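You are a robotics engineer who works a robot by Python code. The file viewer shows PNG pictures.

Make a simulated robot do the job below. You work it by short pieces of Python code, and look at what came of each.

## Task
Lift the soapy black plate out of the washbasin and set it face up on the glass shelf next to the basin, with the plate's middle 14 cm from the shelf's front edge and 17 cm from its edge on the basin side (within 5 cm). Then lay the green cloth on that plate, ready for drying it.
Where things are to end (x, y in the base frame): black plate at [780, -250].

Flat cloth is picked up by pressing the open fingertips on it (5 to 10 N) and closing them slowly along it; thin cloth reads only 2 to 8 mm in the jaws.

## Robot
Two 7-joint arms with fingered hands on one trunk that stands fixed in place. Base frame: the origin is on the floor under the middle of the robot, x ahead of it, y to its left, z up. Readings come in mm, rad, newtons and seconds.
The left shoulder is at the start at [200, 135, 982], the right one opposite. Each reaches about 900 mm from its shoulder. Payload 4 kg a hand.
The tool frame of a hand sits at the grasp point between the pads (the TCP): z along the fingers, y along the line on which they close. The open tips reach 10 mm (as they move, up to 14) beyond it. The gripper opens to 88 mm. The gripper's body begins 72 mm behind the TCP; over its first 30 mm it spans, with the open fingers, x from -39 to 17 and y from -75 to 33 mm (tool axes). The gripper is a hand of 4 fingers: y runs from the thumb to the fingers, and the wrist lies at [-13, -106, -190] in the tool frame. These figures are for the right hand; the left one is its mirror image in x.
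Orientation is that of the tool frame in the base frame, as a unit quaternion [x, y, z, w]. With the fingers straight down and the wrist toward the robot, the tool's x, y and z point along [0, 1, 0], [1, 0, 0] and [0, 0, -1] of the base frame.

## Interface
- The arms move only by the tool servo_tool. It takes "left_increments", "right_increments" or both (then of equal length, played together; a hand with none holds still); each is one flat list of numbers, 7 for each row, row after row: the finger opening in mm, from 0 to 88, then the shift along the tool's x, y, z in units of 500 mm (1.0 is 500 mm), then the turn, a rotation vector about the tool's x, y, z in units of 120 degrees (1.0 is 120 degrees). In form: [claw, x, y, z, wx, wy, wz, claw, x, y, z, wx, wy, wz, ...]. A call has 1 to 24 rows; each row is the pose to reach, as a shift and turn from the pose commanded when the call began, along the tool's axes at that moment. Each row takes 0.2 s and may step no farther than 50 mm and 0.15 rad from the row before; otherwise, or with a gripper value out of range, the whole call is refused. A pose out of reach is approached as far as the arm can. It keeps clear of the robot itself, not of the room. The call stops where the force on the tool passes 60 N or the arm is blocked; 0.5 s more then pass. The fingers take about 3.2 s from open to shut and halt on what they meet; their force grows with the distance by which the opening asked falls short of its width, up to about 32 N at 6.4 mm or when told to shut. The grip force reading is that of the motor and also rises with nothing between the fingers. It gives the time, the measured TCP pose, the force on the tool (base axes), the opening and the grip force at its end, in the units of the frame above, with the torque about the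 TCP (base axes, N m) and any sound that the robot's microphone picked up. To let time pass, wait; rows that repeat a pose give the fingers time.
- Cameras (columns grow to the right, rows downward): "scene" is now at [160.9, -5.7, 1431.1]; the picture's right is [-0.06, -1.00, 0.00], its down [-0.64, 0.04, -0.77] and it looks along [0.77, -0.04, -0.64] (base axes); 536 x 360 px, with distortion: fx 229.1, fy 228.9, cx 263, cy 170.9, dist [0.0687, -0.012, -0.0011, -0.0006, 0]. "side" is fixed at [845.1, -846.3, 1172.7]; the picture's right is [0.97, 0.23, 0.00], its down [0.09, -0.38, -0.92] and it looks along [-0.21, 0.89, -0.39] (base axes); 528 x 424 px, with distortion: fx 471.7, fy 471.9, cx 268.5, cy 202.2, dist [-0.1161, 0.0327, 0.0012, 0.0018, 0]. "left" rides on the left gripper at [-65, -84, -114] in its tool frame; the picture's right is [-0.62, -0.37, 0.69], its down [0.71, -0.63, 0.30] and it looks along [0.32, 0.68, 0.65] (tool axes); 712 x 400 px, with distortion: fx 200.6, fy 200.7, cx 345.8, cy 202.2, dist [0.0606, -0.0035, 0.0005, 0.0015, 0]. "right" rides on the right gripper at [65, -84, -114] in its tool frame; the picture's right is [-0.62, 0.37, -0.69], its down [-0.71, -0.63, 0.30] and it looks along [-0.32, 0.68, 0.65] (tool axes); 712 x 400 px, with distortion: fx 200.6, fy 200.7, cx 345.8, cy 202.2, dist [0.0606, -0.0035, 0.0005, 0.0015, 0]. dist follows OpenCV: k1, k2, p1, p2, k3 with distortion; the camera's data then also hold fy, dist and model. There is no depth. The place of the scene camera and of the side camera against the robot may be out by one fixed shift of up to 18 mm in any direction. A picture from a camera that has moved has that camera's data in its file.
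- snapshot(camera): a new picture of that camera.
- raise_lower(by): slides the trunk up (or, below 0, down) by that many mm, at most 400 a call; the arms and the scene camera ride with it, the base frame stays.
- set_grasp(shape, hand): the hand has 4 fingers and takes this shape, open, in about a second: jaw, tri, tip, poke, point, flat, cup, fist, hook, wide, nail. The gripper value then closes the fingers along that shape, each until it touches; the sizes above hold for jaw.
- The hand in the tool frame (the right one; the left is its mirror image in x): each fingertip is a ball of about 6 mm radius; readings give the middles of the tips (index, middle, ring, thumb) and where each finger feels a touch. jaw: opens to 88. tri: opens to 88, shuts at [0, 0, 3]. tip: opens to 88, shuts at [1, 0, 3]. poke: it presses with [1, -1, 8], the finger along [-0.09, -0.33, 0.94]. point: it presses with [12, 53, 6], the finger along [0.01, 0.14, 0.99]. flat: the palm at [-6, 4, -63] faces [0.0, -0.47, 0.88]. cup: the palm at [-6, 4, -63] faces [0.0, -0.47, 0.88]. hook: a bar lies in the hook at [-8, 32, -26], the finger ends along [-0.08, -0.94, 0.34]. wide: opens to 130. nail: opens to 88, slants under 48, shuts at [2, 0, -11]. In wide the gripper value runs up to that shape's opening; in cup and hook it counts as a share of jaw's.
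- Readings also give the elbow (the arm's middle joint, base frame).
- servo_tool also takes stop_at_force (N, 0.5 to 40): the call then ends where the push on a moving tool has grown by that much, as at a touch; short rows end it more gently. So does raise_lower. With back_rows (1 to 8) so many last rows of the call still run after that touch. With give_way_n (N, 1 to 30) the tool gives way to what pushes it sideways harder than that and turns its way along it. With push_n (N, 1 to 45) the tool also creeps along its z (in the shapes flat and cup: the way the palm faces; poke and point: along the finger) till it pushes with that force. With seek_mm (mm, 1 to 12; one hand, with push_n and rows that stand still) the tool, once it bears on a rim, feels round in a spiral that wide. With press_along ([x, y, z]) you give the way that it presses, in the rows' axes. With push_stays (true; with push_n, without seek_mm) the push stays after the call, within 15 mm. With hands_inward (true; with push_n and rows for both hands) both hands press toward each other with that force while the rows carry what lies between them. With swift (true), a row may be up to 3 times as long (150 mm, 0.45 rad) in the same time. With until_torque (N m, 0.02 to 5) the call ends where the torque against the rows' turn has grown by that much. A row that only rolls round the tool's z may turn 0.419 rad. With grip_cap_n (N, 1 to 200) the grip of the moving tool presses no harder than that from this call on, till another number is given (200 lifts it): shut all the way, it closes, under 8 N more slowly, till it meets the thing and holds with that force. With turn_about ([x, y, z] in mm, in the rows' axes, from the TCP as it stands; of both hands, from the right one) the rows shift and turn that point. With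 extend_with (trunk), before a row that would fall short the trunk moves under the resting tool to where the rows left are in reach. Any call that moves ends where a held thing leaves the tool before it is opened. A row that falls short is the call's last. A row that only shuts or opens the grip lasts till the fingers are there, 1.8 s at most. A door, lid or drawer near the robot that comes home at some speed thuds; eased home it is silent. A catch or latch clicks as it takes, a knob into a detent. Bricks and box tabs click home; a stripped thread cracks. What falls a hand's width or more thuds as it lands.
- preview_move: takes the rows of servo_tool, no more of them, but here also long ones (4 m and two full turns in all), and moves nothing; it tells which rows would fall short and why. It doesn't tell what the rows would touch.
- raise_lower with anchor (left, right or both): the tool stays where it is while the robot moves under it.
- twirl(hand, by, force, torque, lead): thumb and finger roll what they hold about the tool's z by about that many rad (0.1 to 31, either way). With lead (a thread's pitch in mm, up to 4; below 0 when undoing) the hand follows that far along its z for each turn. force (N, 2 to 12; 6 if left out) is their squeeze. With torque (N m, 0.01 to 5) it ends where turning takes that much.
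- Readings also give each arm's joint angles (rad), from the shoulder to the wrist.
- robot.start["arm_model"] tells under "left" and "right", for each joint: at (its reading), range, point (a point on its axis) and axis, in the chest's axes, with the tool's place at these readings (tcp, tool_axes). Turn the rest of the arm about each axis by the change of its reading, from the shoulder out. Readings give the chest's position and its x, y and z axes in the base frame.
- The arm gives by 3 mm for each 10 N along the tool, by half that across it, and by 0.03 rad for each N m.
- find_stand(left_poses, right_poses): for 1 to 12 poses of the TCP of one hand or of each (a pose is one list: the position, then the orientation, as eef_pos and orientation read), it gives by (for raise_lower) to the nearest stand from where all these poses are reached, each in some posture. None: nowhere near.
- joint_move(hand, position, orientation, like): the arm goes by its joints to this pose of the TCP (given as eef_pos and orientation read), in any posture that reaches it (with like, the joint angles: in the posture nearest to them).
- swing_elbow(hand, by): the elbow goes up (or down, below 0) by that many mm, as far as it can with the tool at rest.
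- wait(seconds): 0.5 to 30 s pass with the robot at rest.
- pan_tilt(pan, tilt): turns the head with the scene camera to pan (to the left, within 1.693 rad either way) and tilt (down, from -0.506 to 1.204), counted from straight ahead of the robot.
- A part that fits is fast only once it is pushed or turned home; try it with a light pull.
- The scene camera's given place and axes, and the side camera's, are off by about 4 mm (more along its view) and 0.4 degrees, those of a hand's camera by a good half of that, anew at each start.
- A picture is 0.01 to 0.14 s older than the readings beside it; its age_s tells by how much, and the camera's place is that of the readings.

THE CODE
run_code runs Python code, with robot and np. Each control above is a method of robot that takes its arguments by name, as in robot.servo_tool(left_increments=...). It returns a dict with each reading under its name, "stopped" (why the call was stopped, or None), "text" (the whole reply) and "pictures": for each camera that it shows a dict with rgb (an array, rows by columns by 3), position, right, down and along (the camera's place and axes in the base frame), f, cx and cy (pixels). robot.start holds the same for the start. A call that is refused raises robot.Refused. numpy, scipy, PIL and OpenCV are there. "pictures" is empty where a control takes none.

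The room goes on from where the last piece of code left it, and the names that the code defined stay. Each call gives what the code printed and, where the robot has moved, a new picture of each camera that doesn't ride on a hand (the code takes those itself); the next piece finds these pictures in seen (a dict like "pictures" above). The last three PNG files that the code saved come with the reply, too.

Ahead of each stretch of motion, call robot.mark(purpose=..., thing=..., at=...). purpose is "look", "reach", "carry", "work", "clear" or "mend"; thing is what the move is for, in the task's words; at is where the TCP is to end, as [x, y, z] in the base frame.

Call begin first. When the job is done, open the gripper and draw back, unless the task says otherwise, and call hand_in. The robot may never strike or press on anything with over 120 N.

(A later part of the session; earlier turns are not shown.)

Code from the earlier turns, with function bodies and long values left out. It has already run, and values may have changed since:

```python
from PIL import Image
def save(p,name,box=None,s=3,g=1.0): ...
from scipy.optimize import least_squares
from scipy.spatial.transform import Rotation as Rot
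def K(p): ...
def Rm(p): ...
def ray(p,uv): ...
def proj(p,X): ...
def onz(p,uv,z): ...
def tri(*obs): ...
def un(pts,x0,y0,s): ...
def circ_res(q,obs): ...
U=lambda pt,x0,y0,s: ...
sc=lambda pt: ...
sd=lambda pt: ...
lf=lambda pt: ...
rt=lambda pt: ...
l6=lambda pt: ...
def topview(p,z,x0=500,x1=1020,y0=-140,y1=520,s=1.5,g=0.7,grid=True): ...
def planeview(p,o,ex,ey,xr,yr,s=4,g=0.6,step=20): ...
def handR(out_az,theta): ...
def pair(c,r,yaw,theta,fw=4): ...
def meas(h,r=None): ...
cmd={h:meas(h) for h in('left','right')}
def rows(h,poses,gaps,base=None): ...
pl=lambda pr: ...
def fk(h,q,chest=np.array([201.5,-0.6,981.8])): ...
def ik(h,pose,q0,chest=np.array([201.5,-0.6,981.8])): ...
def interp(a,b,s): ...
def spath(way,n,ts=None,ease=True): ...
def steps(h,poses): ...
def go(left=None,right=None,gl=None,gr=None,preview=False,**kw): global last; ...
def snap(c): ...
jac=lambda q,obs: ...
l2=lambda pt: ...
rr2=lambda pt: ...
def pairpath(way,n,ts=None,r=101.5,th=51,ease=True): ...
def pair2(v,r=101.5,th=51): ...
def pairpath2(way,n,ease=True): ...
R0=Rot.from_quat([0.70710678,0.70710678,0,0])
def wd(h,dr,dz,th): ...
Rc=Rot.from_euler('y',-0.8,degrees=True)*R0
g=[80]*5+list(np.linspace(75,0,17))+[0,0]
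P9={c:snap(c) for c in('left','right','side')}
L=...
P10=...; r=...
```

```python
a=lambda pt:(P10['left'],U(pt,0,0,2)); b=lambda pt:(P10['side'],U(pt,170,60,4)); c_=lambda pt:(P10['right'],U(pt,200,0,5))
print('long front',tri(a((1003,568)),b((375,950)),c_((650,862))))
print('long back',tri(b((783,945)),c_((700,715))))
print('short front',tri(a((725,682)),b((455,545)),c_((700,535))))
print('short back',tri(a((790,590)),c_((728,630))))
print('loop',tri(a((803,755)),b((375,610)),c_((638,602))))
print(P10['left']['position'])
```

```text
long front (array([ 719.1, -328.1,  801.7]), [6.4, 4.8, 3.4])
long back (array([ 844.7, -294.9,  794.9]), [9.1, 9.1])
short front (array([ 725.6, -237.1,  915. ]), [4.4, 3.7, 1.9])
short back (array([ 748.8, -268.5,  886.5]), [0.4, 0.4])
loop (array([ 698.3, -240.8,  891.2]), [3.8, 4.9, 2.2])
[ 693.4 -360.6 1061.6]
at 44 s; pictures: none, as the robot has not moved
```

```python
L=spath([cmd['left']]+[(np.array(p,float),R0) for p in [(778,-304,922),(778,-278,903),(778,-236,864),(778,-217,818),(778,-215,788)]],16)
r=go(L,None,0,preview=True)
if 'every row is in reach' in r['text']:
    r=go(L,None,0)
    P11={c:snap(c) for c in('left','right','side','scene')}
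    save(P11['left'],'a.png',None,2,0.6);save(P11['side'],'c.png',(170,120,510,400),4,0.6);save(P11['right'],'b.png',(200,0,480,220),5,0.6)
```

```text
[(np.float64(17.6), 0.0)]
every row is in reach
left fingertips at the last pose, as now bent (base frame): [[790.0, -220.0, 778.0], [790.0, -206.0, 778.0], [783.0, -192.0, 782.0], [766.0, -216.0, 780.0]]
clock: 50.2
left_eef_pos: [775.8, -216.3, 782.2]
left_orientation: [0.708, 0.706, 0.0, -0.004]
left_ft_force: [0.1, -0.4, 1.9]
left_moment: [-0.01, 0.03, 0.0]
left_finger_gap: 10.7
left_grip_force: 21.5
left_shape: jaw
left_fingertips: [[-4.4, 14.0, 3.8], [8.6, 13.6, 4.0], [22.8, 7.6, 0.5], [-0.8, -10.8, 2.0]]
left_joint angles: [-0.721, 0.96, -0.164, 1.346, -0.67, 0.4, 1.223]
left_elbow: [440.2, -68.1, 1160.6]
right_eef_pos: [449.1, -312.3, 996.4]
right_orientation: [0.707, 0.707, 0.001, 0.002]
right_ft_force: [0.1, -0.1, 0.4]
right_moment: [0.02, 0.01, -0.04]
right_finger_gap: 80.4
right_grip_force: 0.0
right_shape: jaw
right_fingertips: [[4.9, 48.8, 1.7], [-8.5, 48.5, 3.3], [-22.8, 49.4, -0.1], [-0.1, -50.0, 1.1]]
right_joint angles: [2.161, 1.208, 2.21, 2.414, -1.136, 1.086, 0.468]
right_elbow: [41.4, -421.3, 1128.4]
left joints allow a turn about the tool's z of: [1.92, -1.047]
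trunk travel left (down, up): [-437.0, 333.0]
chest position: [201.2, -0.1, 982.0]
chest axes: [[1.0, 0.0, -0.0012], [0.0, 1.0, 0.0007], [0.0012, -0.0007, 1.0]]
head pan, tilt: [-0.056, 0.696]
at 50 s; pictures: scene, side, a.png, c.png, b.png
```

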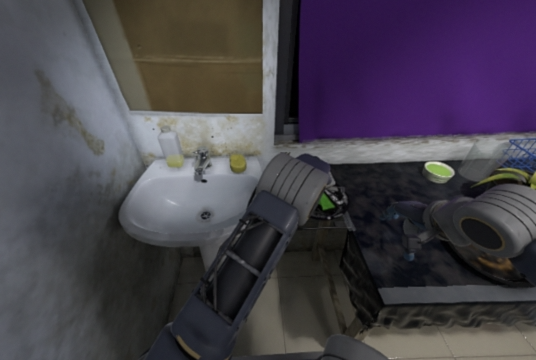

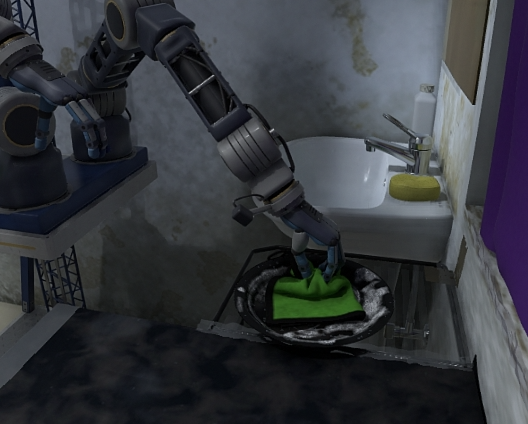

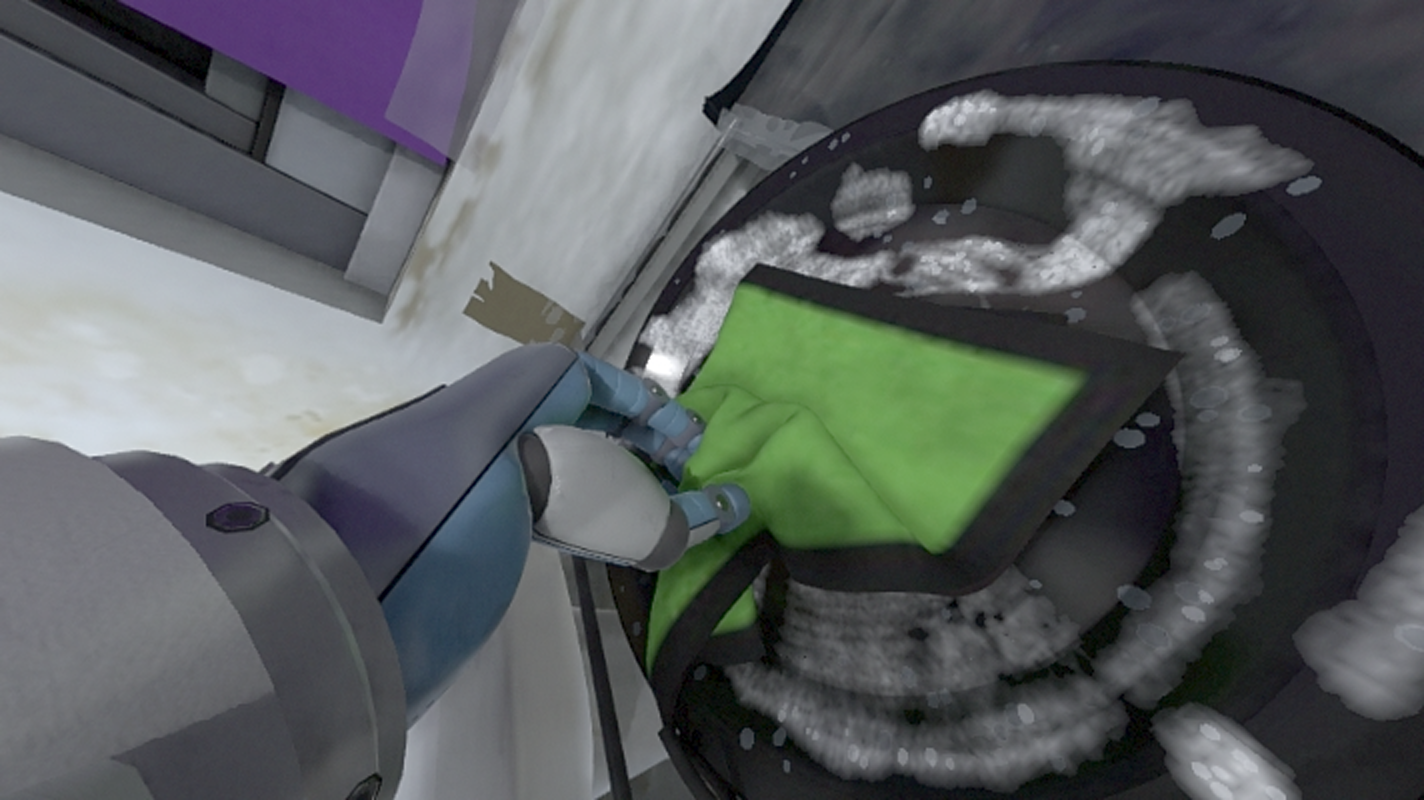

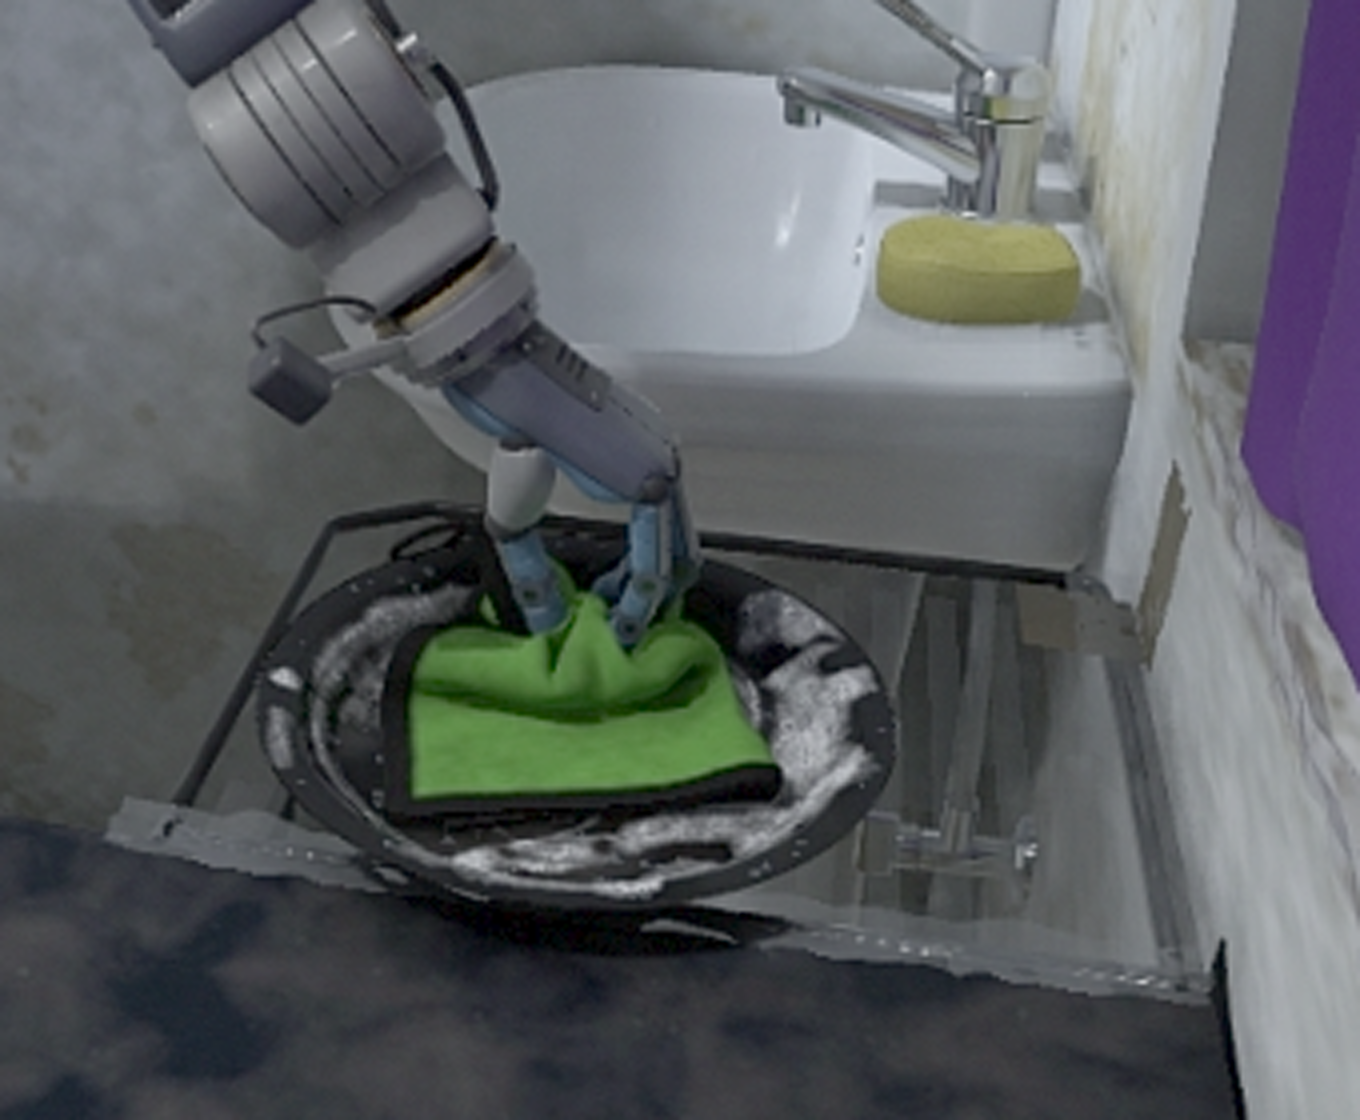

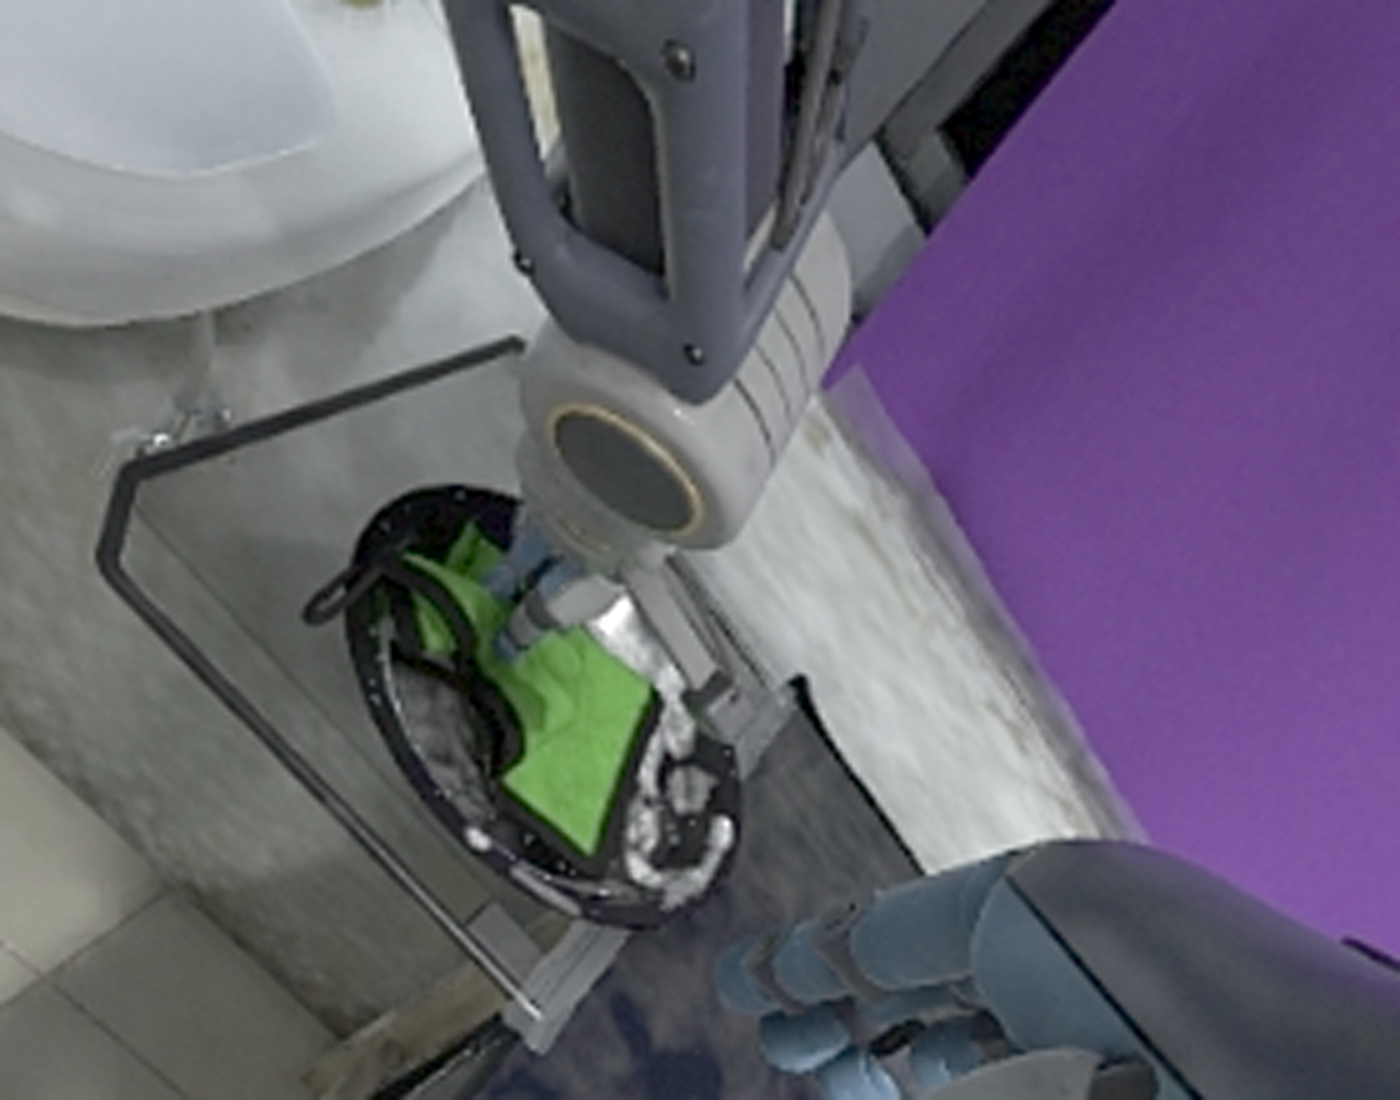

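```python
cmd['left']=meas('left')
robot.mark(purpose='clear',thing='green cloth',at=[560.,60.,1000.])
p0=cmd['left'][0]
L=[cmd['left']]+[(p0+np.array([0,0,dz]),cmd['left'][1]) for dz in (6,18,36,58,80)]
r=go(L,None,[52,57,62,66,70,70])
P12={c:snap(c) for c in('left','right','side')}
save(P12['left'],'a.png',None,2,0.6);save(P12['side'],'c.png',(170,120,510,400),4,0.6)
```

```text
clock: 52.8
left_eef_pos: [776.2, -215.4, 860.9]
left_orientation: [0.708, 0.706, 0.0, -0.004]
left_ft_force: [-0.2, 0.1, -0.4]
left_moment: [0.01, 0.04, 0.02]
left_finger_gap: 68.9
left_grip_force: 0.0
left_shape: jaw
left_fingertips: [[-4.9, 40.5, 3.3], [9.9, 41.4, 3.6], [22.3, 41.5, 0.4], [-0.5, -41.6, 2.1]]
left_joint angles: [-0.672, 0.831, -0.084, 1.323, -0.618, 0.539, 1.094]
left_elbow: [430.1, -42.5, 1195.7]
right_eef_pos: [449.4, -312.2, 996.3]
right_orientation: [0.707, 0.707, 0.001, 0.002]
right_ft_force: [-0.3, 0.1, 0.5]
right_moment: [-0.03, 0.02, 0.0]
right_finger_gap: 80.4
right_grip_force: 0.0
right_shape: jaw
right_fingertips: [[4.9, 48.8, 1.7], [-8.5, 48.5, 3.3], [-22.8, 49.4, -0.1], [-0.1, -50.0, 1.1]]
right_joint angles: [2.161, 1.206, 2.21, 2.414, -1.136, 1.086, 0.469]
right_elbow: [41.4, -421.3, 1128.4]
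left joints allow a turn about the tool's z of: [1.92, -1.047]
trunk travel left (down, up): [-437.0, 333.0]
chest position: [201.2, -0.1, 981.9]
chest axes: [[1.0, 0.0, -0.0012], [0.0, 1.0, 0.0006], [0.0012, -0.0006, 1.0]]
head pan, tilt: [-0.056, 0.696]
at 53 s; pictures: scene, side, a.png, c.png
```

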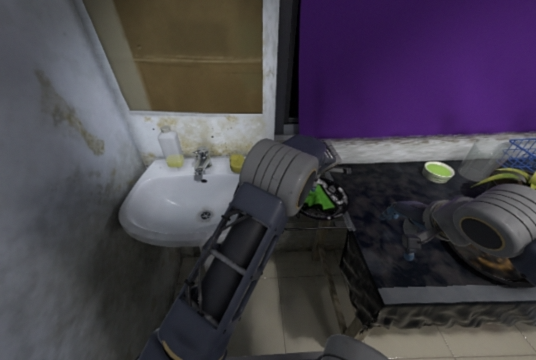

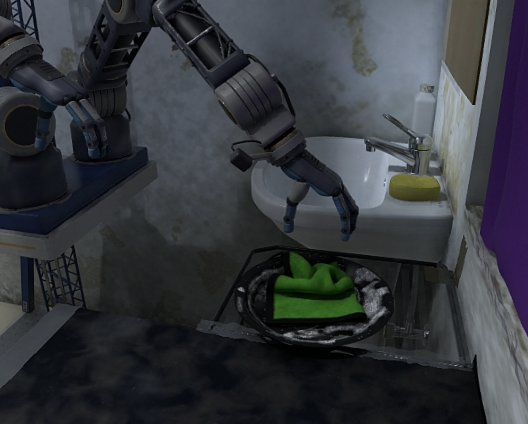

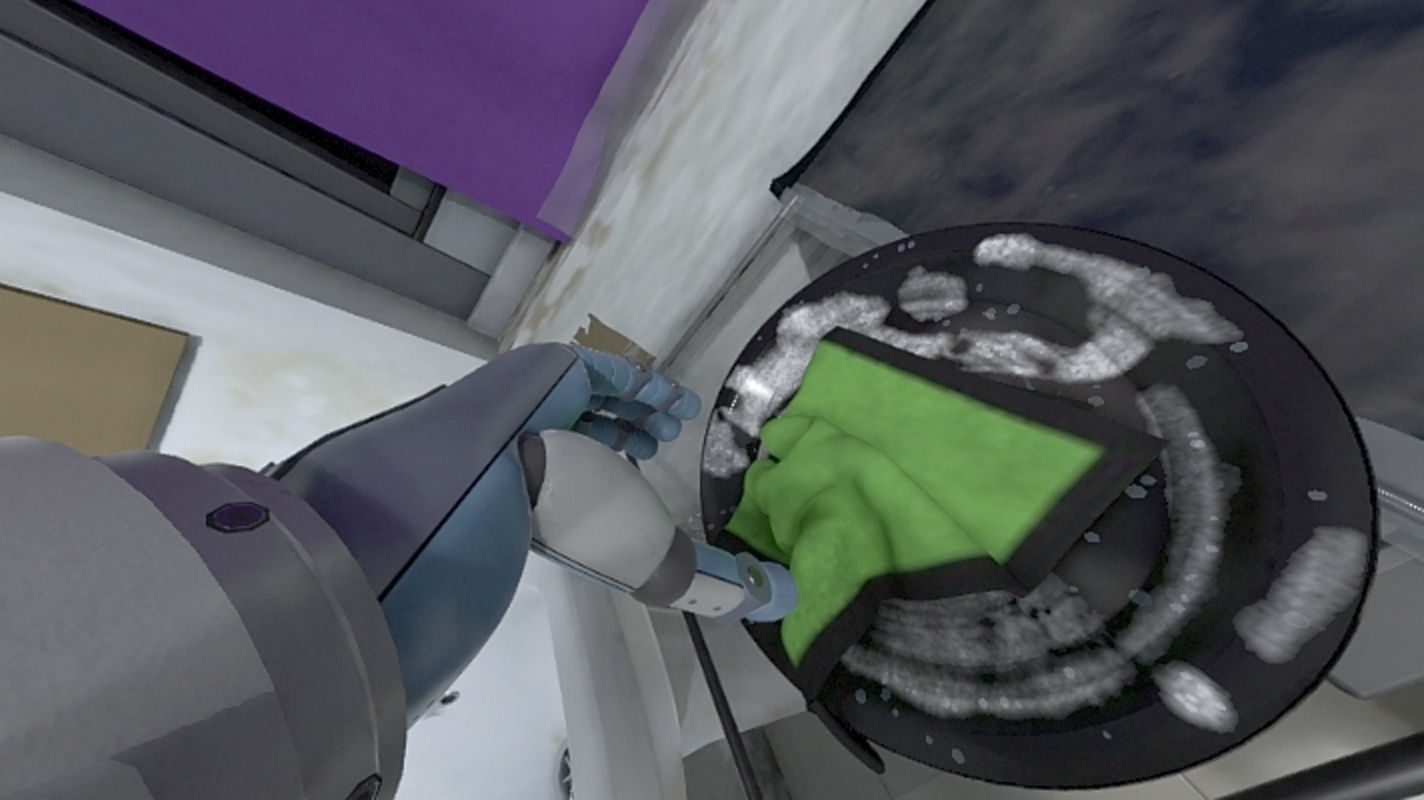

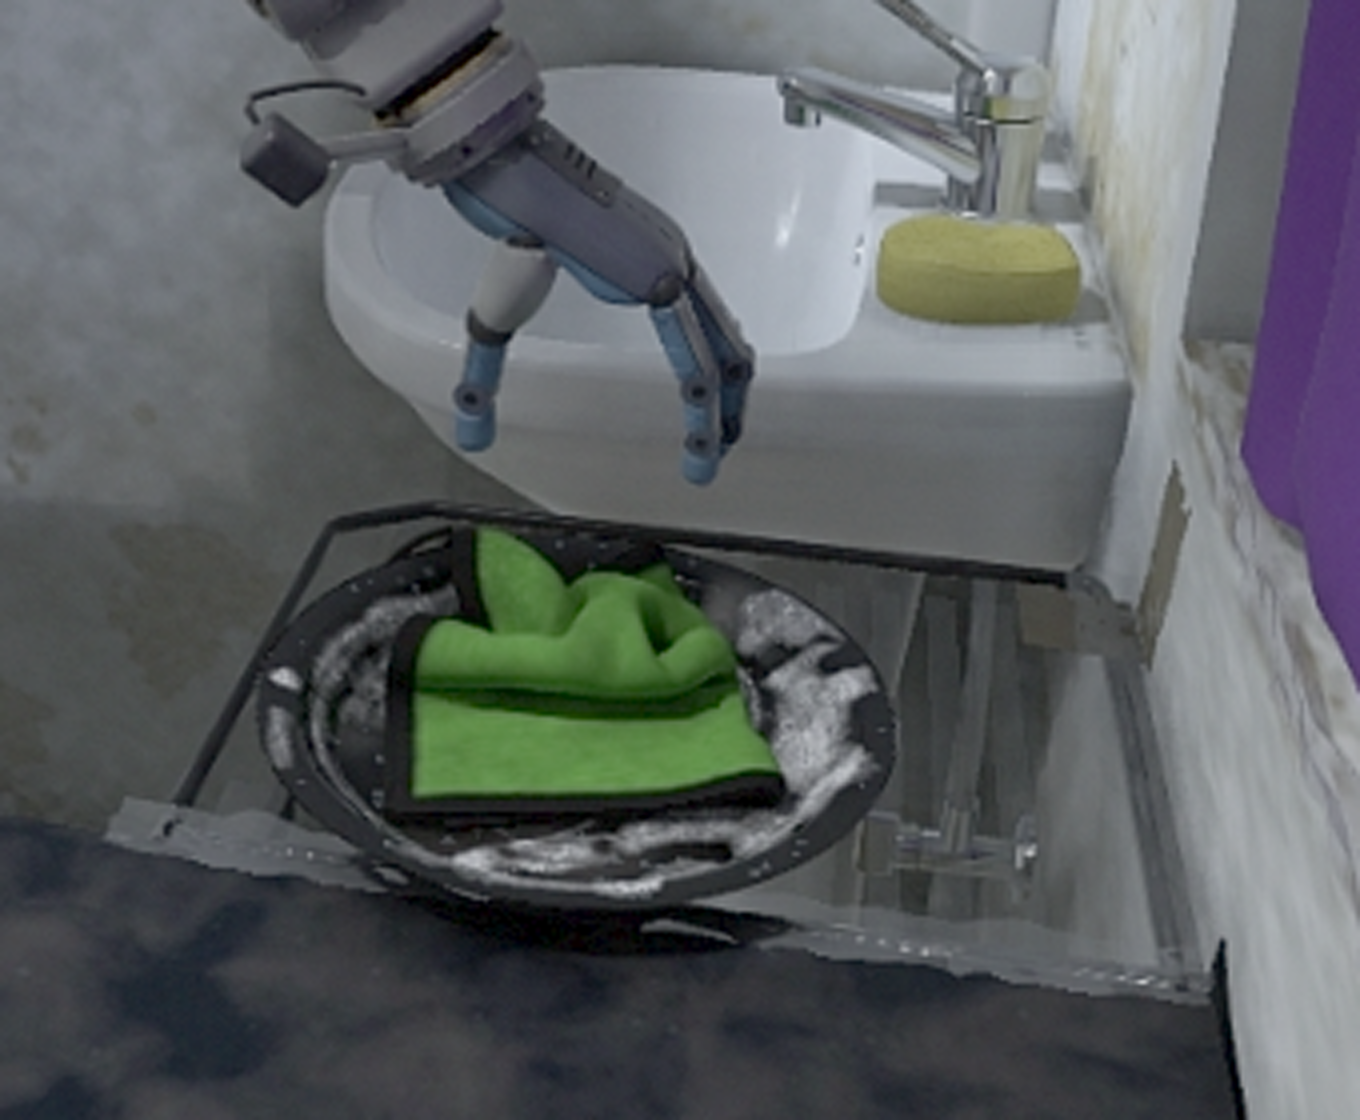

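```python
L=spath([cmd['left'],(np.array([735,-175,935.]),R0),(np.array([560,60,1000.]),R0)],12)
r=go(L,None,85,preview=True)
if 'every row is in reach' in r['text']:
    r=go(L,None,85)
P13={c:snap(c) for c in('left','right','side','scene')}
obs=[(P12['left'],un([(700,480),(735,360),(850,262),(1030,221),(1200,265),(1340,380),(1380,520),(1330,670),(1200,760),(1050,788),(900,760)],0,0,2)),
(P13['side'],un([(259,710),(330,590),(800,590),(896,735),(800,860),(610,907),(400,875),(290,790)],170,120,4))]
s=least_squares(circ_res,[779,-256,778,0,0,115],args=(obs,),x_scale=[1,1,1,.01,.01,1],jac=jac);print(s.x.round(3).tolist(),np.abs(s.fun).mean())
save(P13['scene'],'a.png',(100,120,400,300),5,0.7)
Image.fromarray(topview(P13['right'],770,600,1000,-420,-40,2.5)).save('b.png')
```

```text
[(np.float64(42.5), 0.003)]
every row is in reach
left fingertips at the last pose, as now bent (base frame): [[601.0, 57.0, 996.0], [601.0, 72.0, 996.0], [601.0, 85.0, 999.0], [518.0, 62.0, 996.0]]
clock: 58.5
left_eef_pos: [558.8, 61.6, 998.3]
left_orientation: [0.707, 0.707, 0.001, 0.004]
left_ft_force: [0.7, -0.1, -0.2]
left_moment: [-0.02, 0.01, -0.06]
left_finger_gap: 78.7
left_grip_force: 0.0
left_shape: jaw
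left_fingertips: [[-4.2, 47.6, 2.6], [10.0, 47.3, 3.2], [23.2, 48.2, 0.5], [0.5, -47.0, 1.6]]
left_joint angles: [-0.476, -0.175, -0.222, 2.358, -0.534, 0.36, 0.691]
left_elbow: [178.5, 156.6, 1341.0]
right_eef_pos: [449.0, -311.9, 996.6]
right_orientation: [0.707, 0.707, 0.001, 0.002]
right_ft_force: [0.5, 0.4, 0.3]
right_moment: [-0.02, 0.01, 0.0]
right_finger_gap: 80.4
right_grip_force: 0.0
right_shape: jaw
right_fingertips: [[4.9, 48.8, 1.7], [-8.5, 48.5, 3.3], [-22.8, 49.4, -0.1], [-0.1, -50.0, 1.1]]
right_joint angles: [2.161, 1.208, 2.208, 2.416, -1.136, 1.086, 0.469]
right_elbow: [41.8, -424.9, 1131.1]
left joints allow a turn about the tool's z of: [0.0, -3.491]
trunk travel left (down, up): [-437.0, 333.0]
chest position: [200.9, 0.2, 982.4]
chest axes: [[1.0, 0.0, -0.0009], [0.0, 1.0, 0.0003], [0.0009, -0.0003, 1.0]]
head pan, tilt: [-0.056, 0.696]
[778.312, -258.311, 775.716, -0.025, -0.041, 116.184] 1.8077773249910256
Traceback (most recent call last):
  File "code26", line 11, in <module>
    Image.fromarray(topview(P13['right'],770,600,1000,-420,-40,2.5)).save('b.png')
                    ~~~~~~~^^^^^^^^^^^^^^^^^^^^^^^^^^^^^^^^^^^^^^^^
  File "code4", line 10, in topview
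    r=int((x1-x)*s);im[r,::4]=(255,0,0);cv2.putText(im,str(x),(0,r),0,.4,(255,255,0))
                    ~~^^^^^^^
IndexError: index 1000 is out of bounds for axis 0 with size 1000
at 59 s; pictures: scene, side, a.png
```

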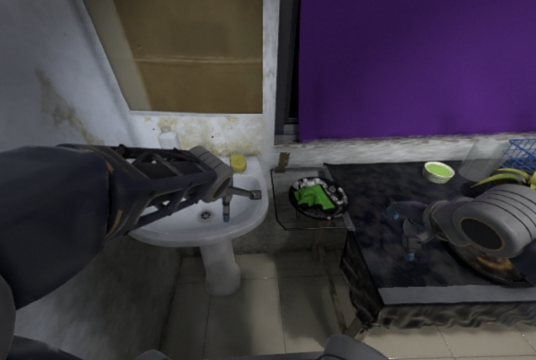

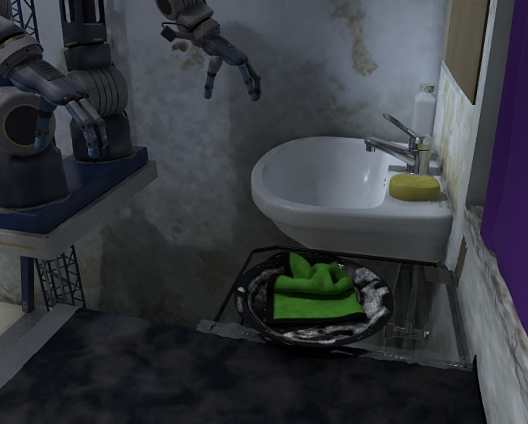

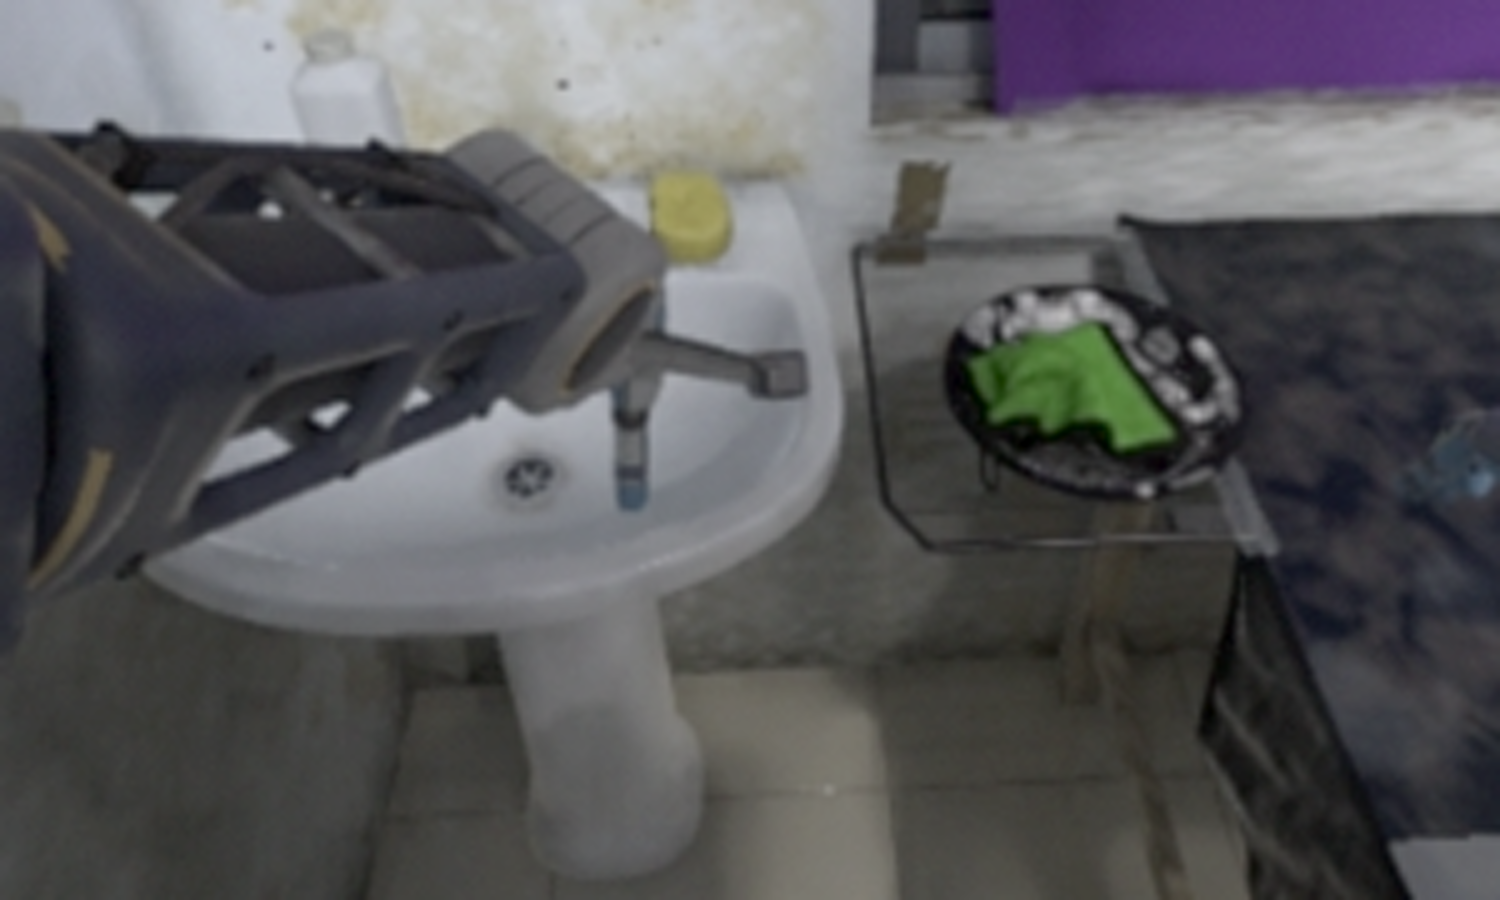

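Request:
hand_in()

```text
Handed in.
```

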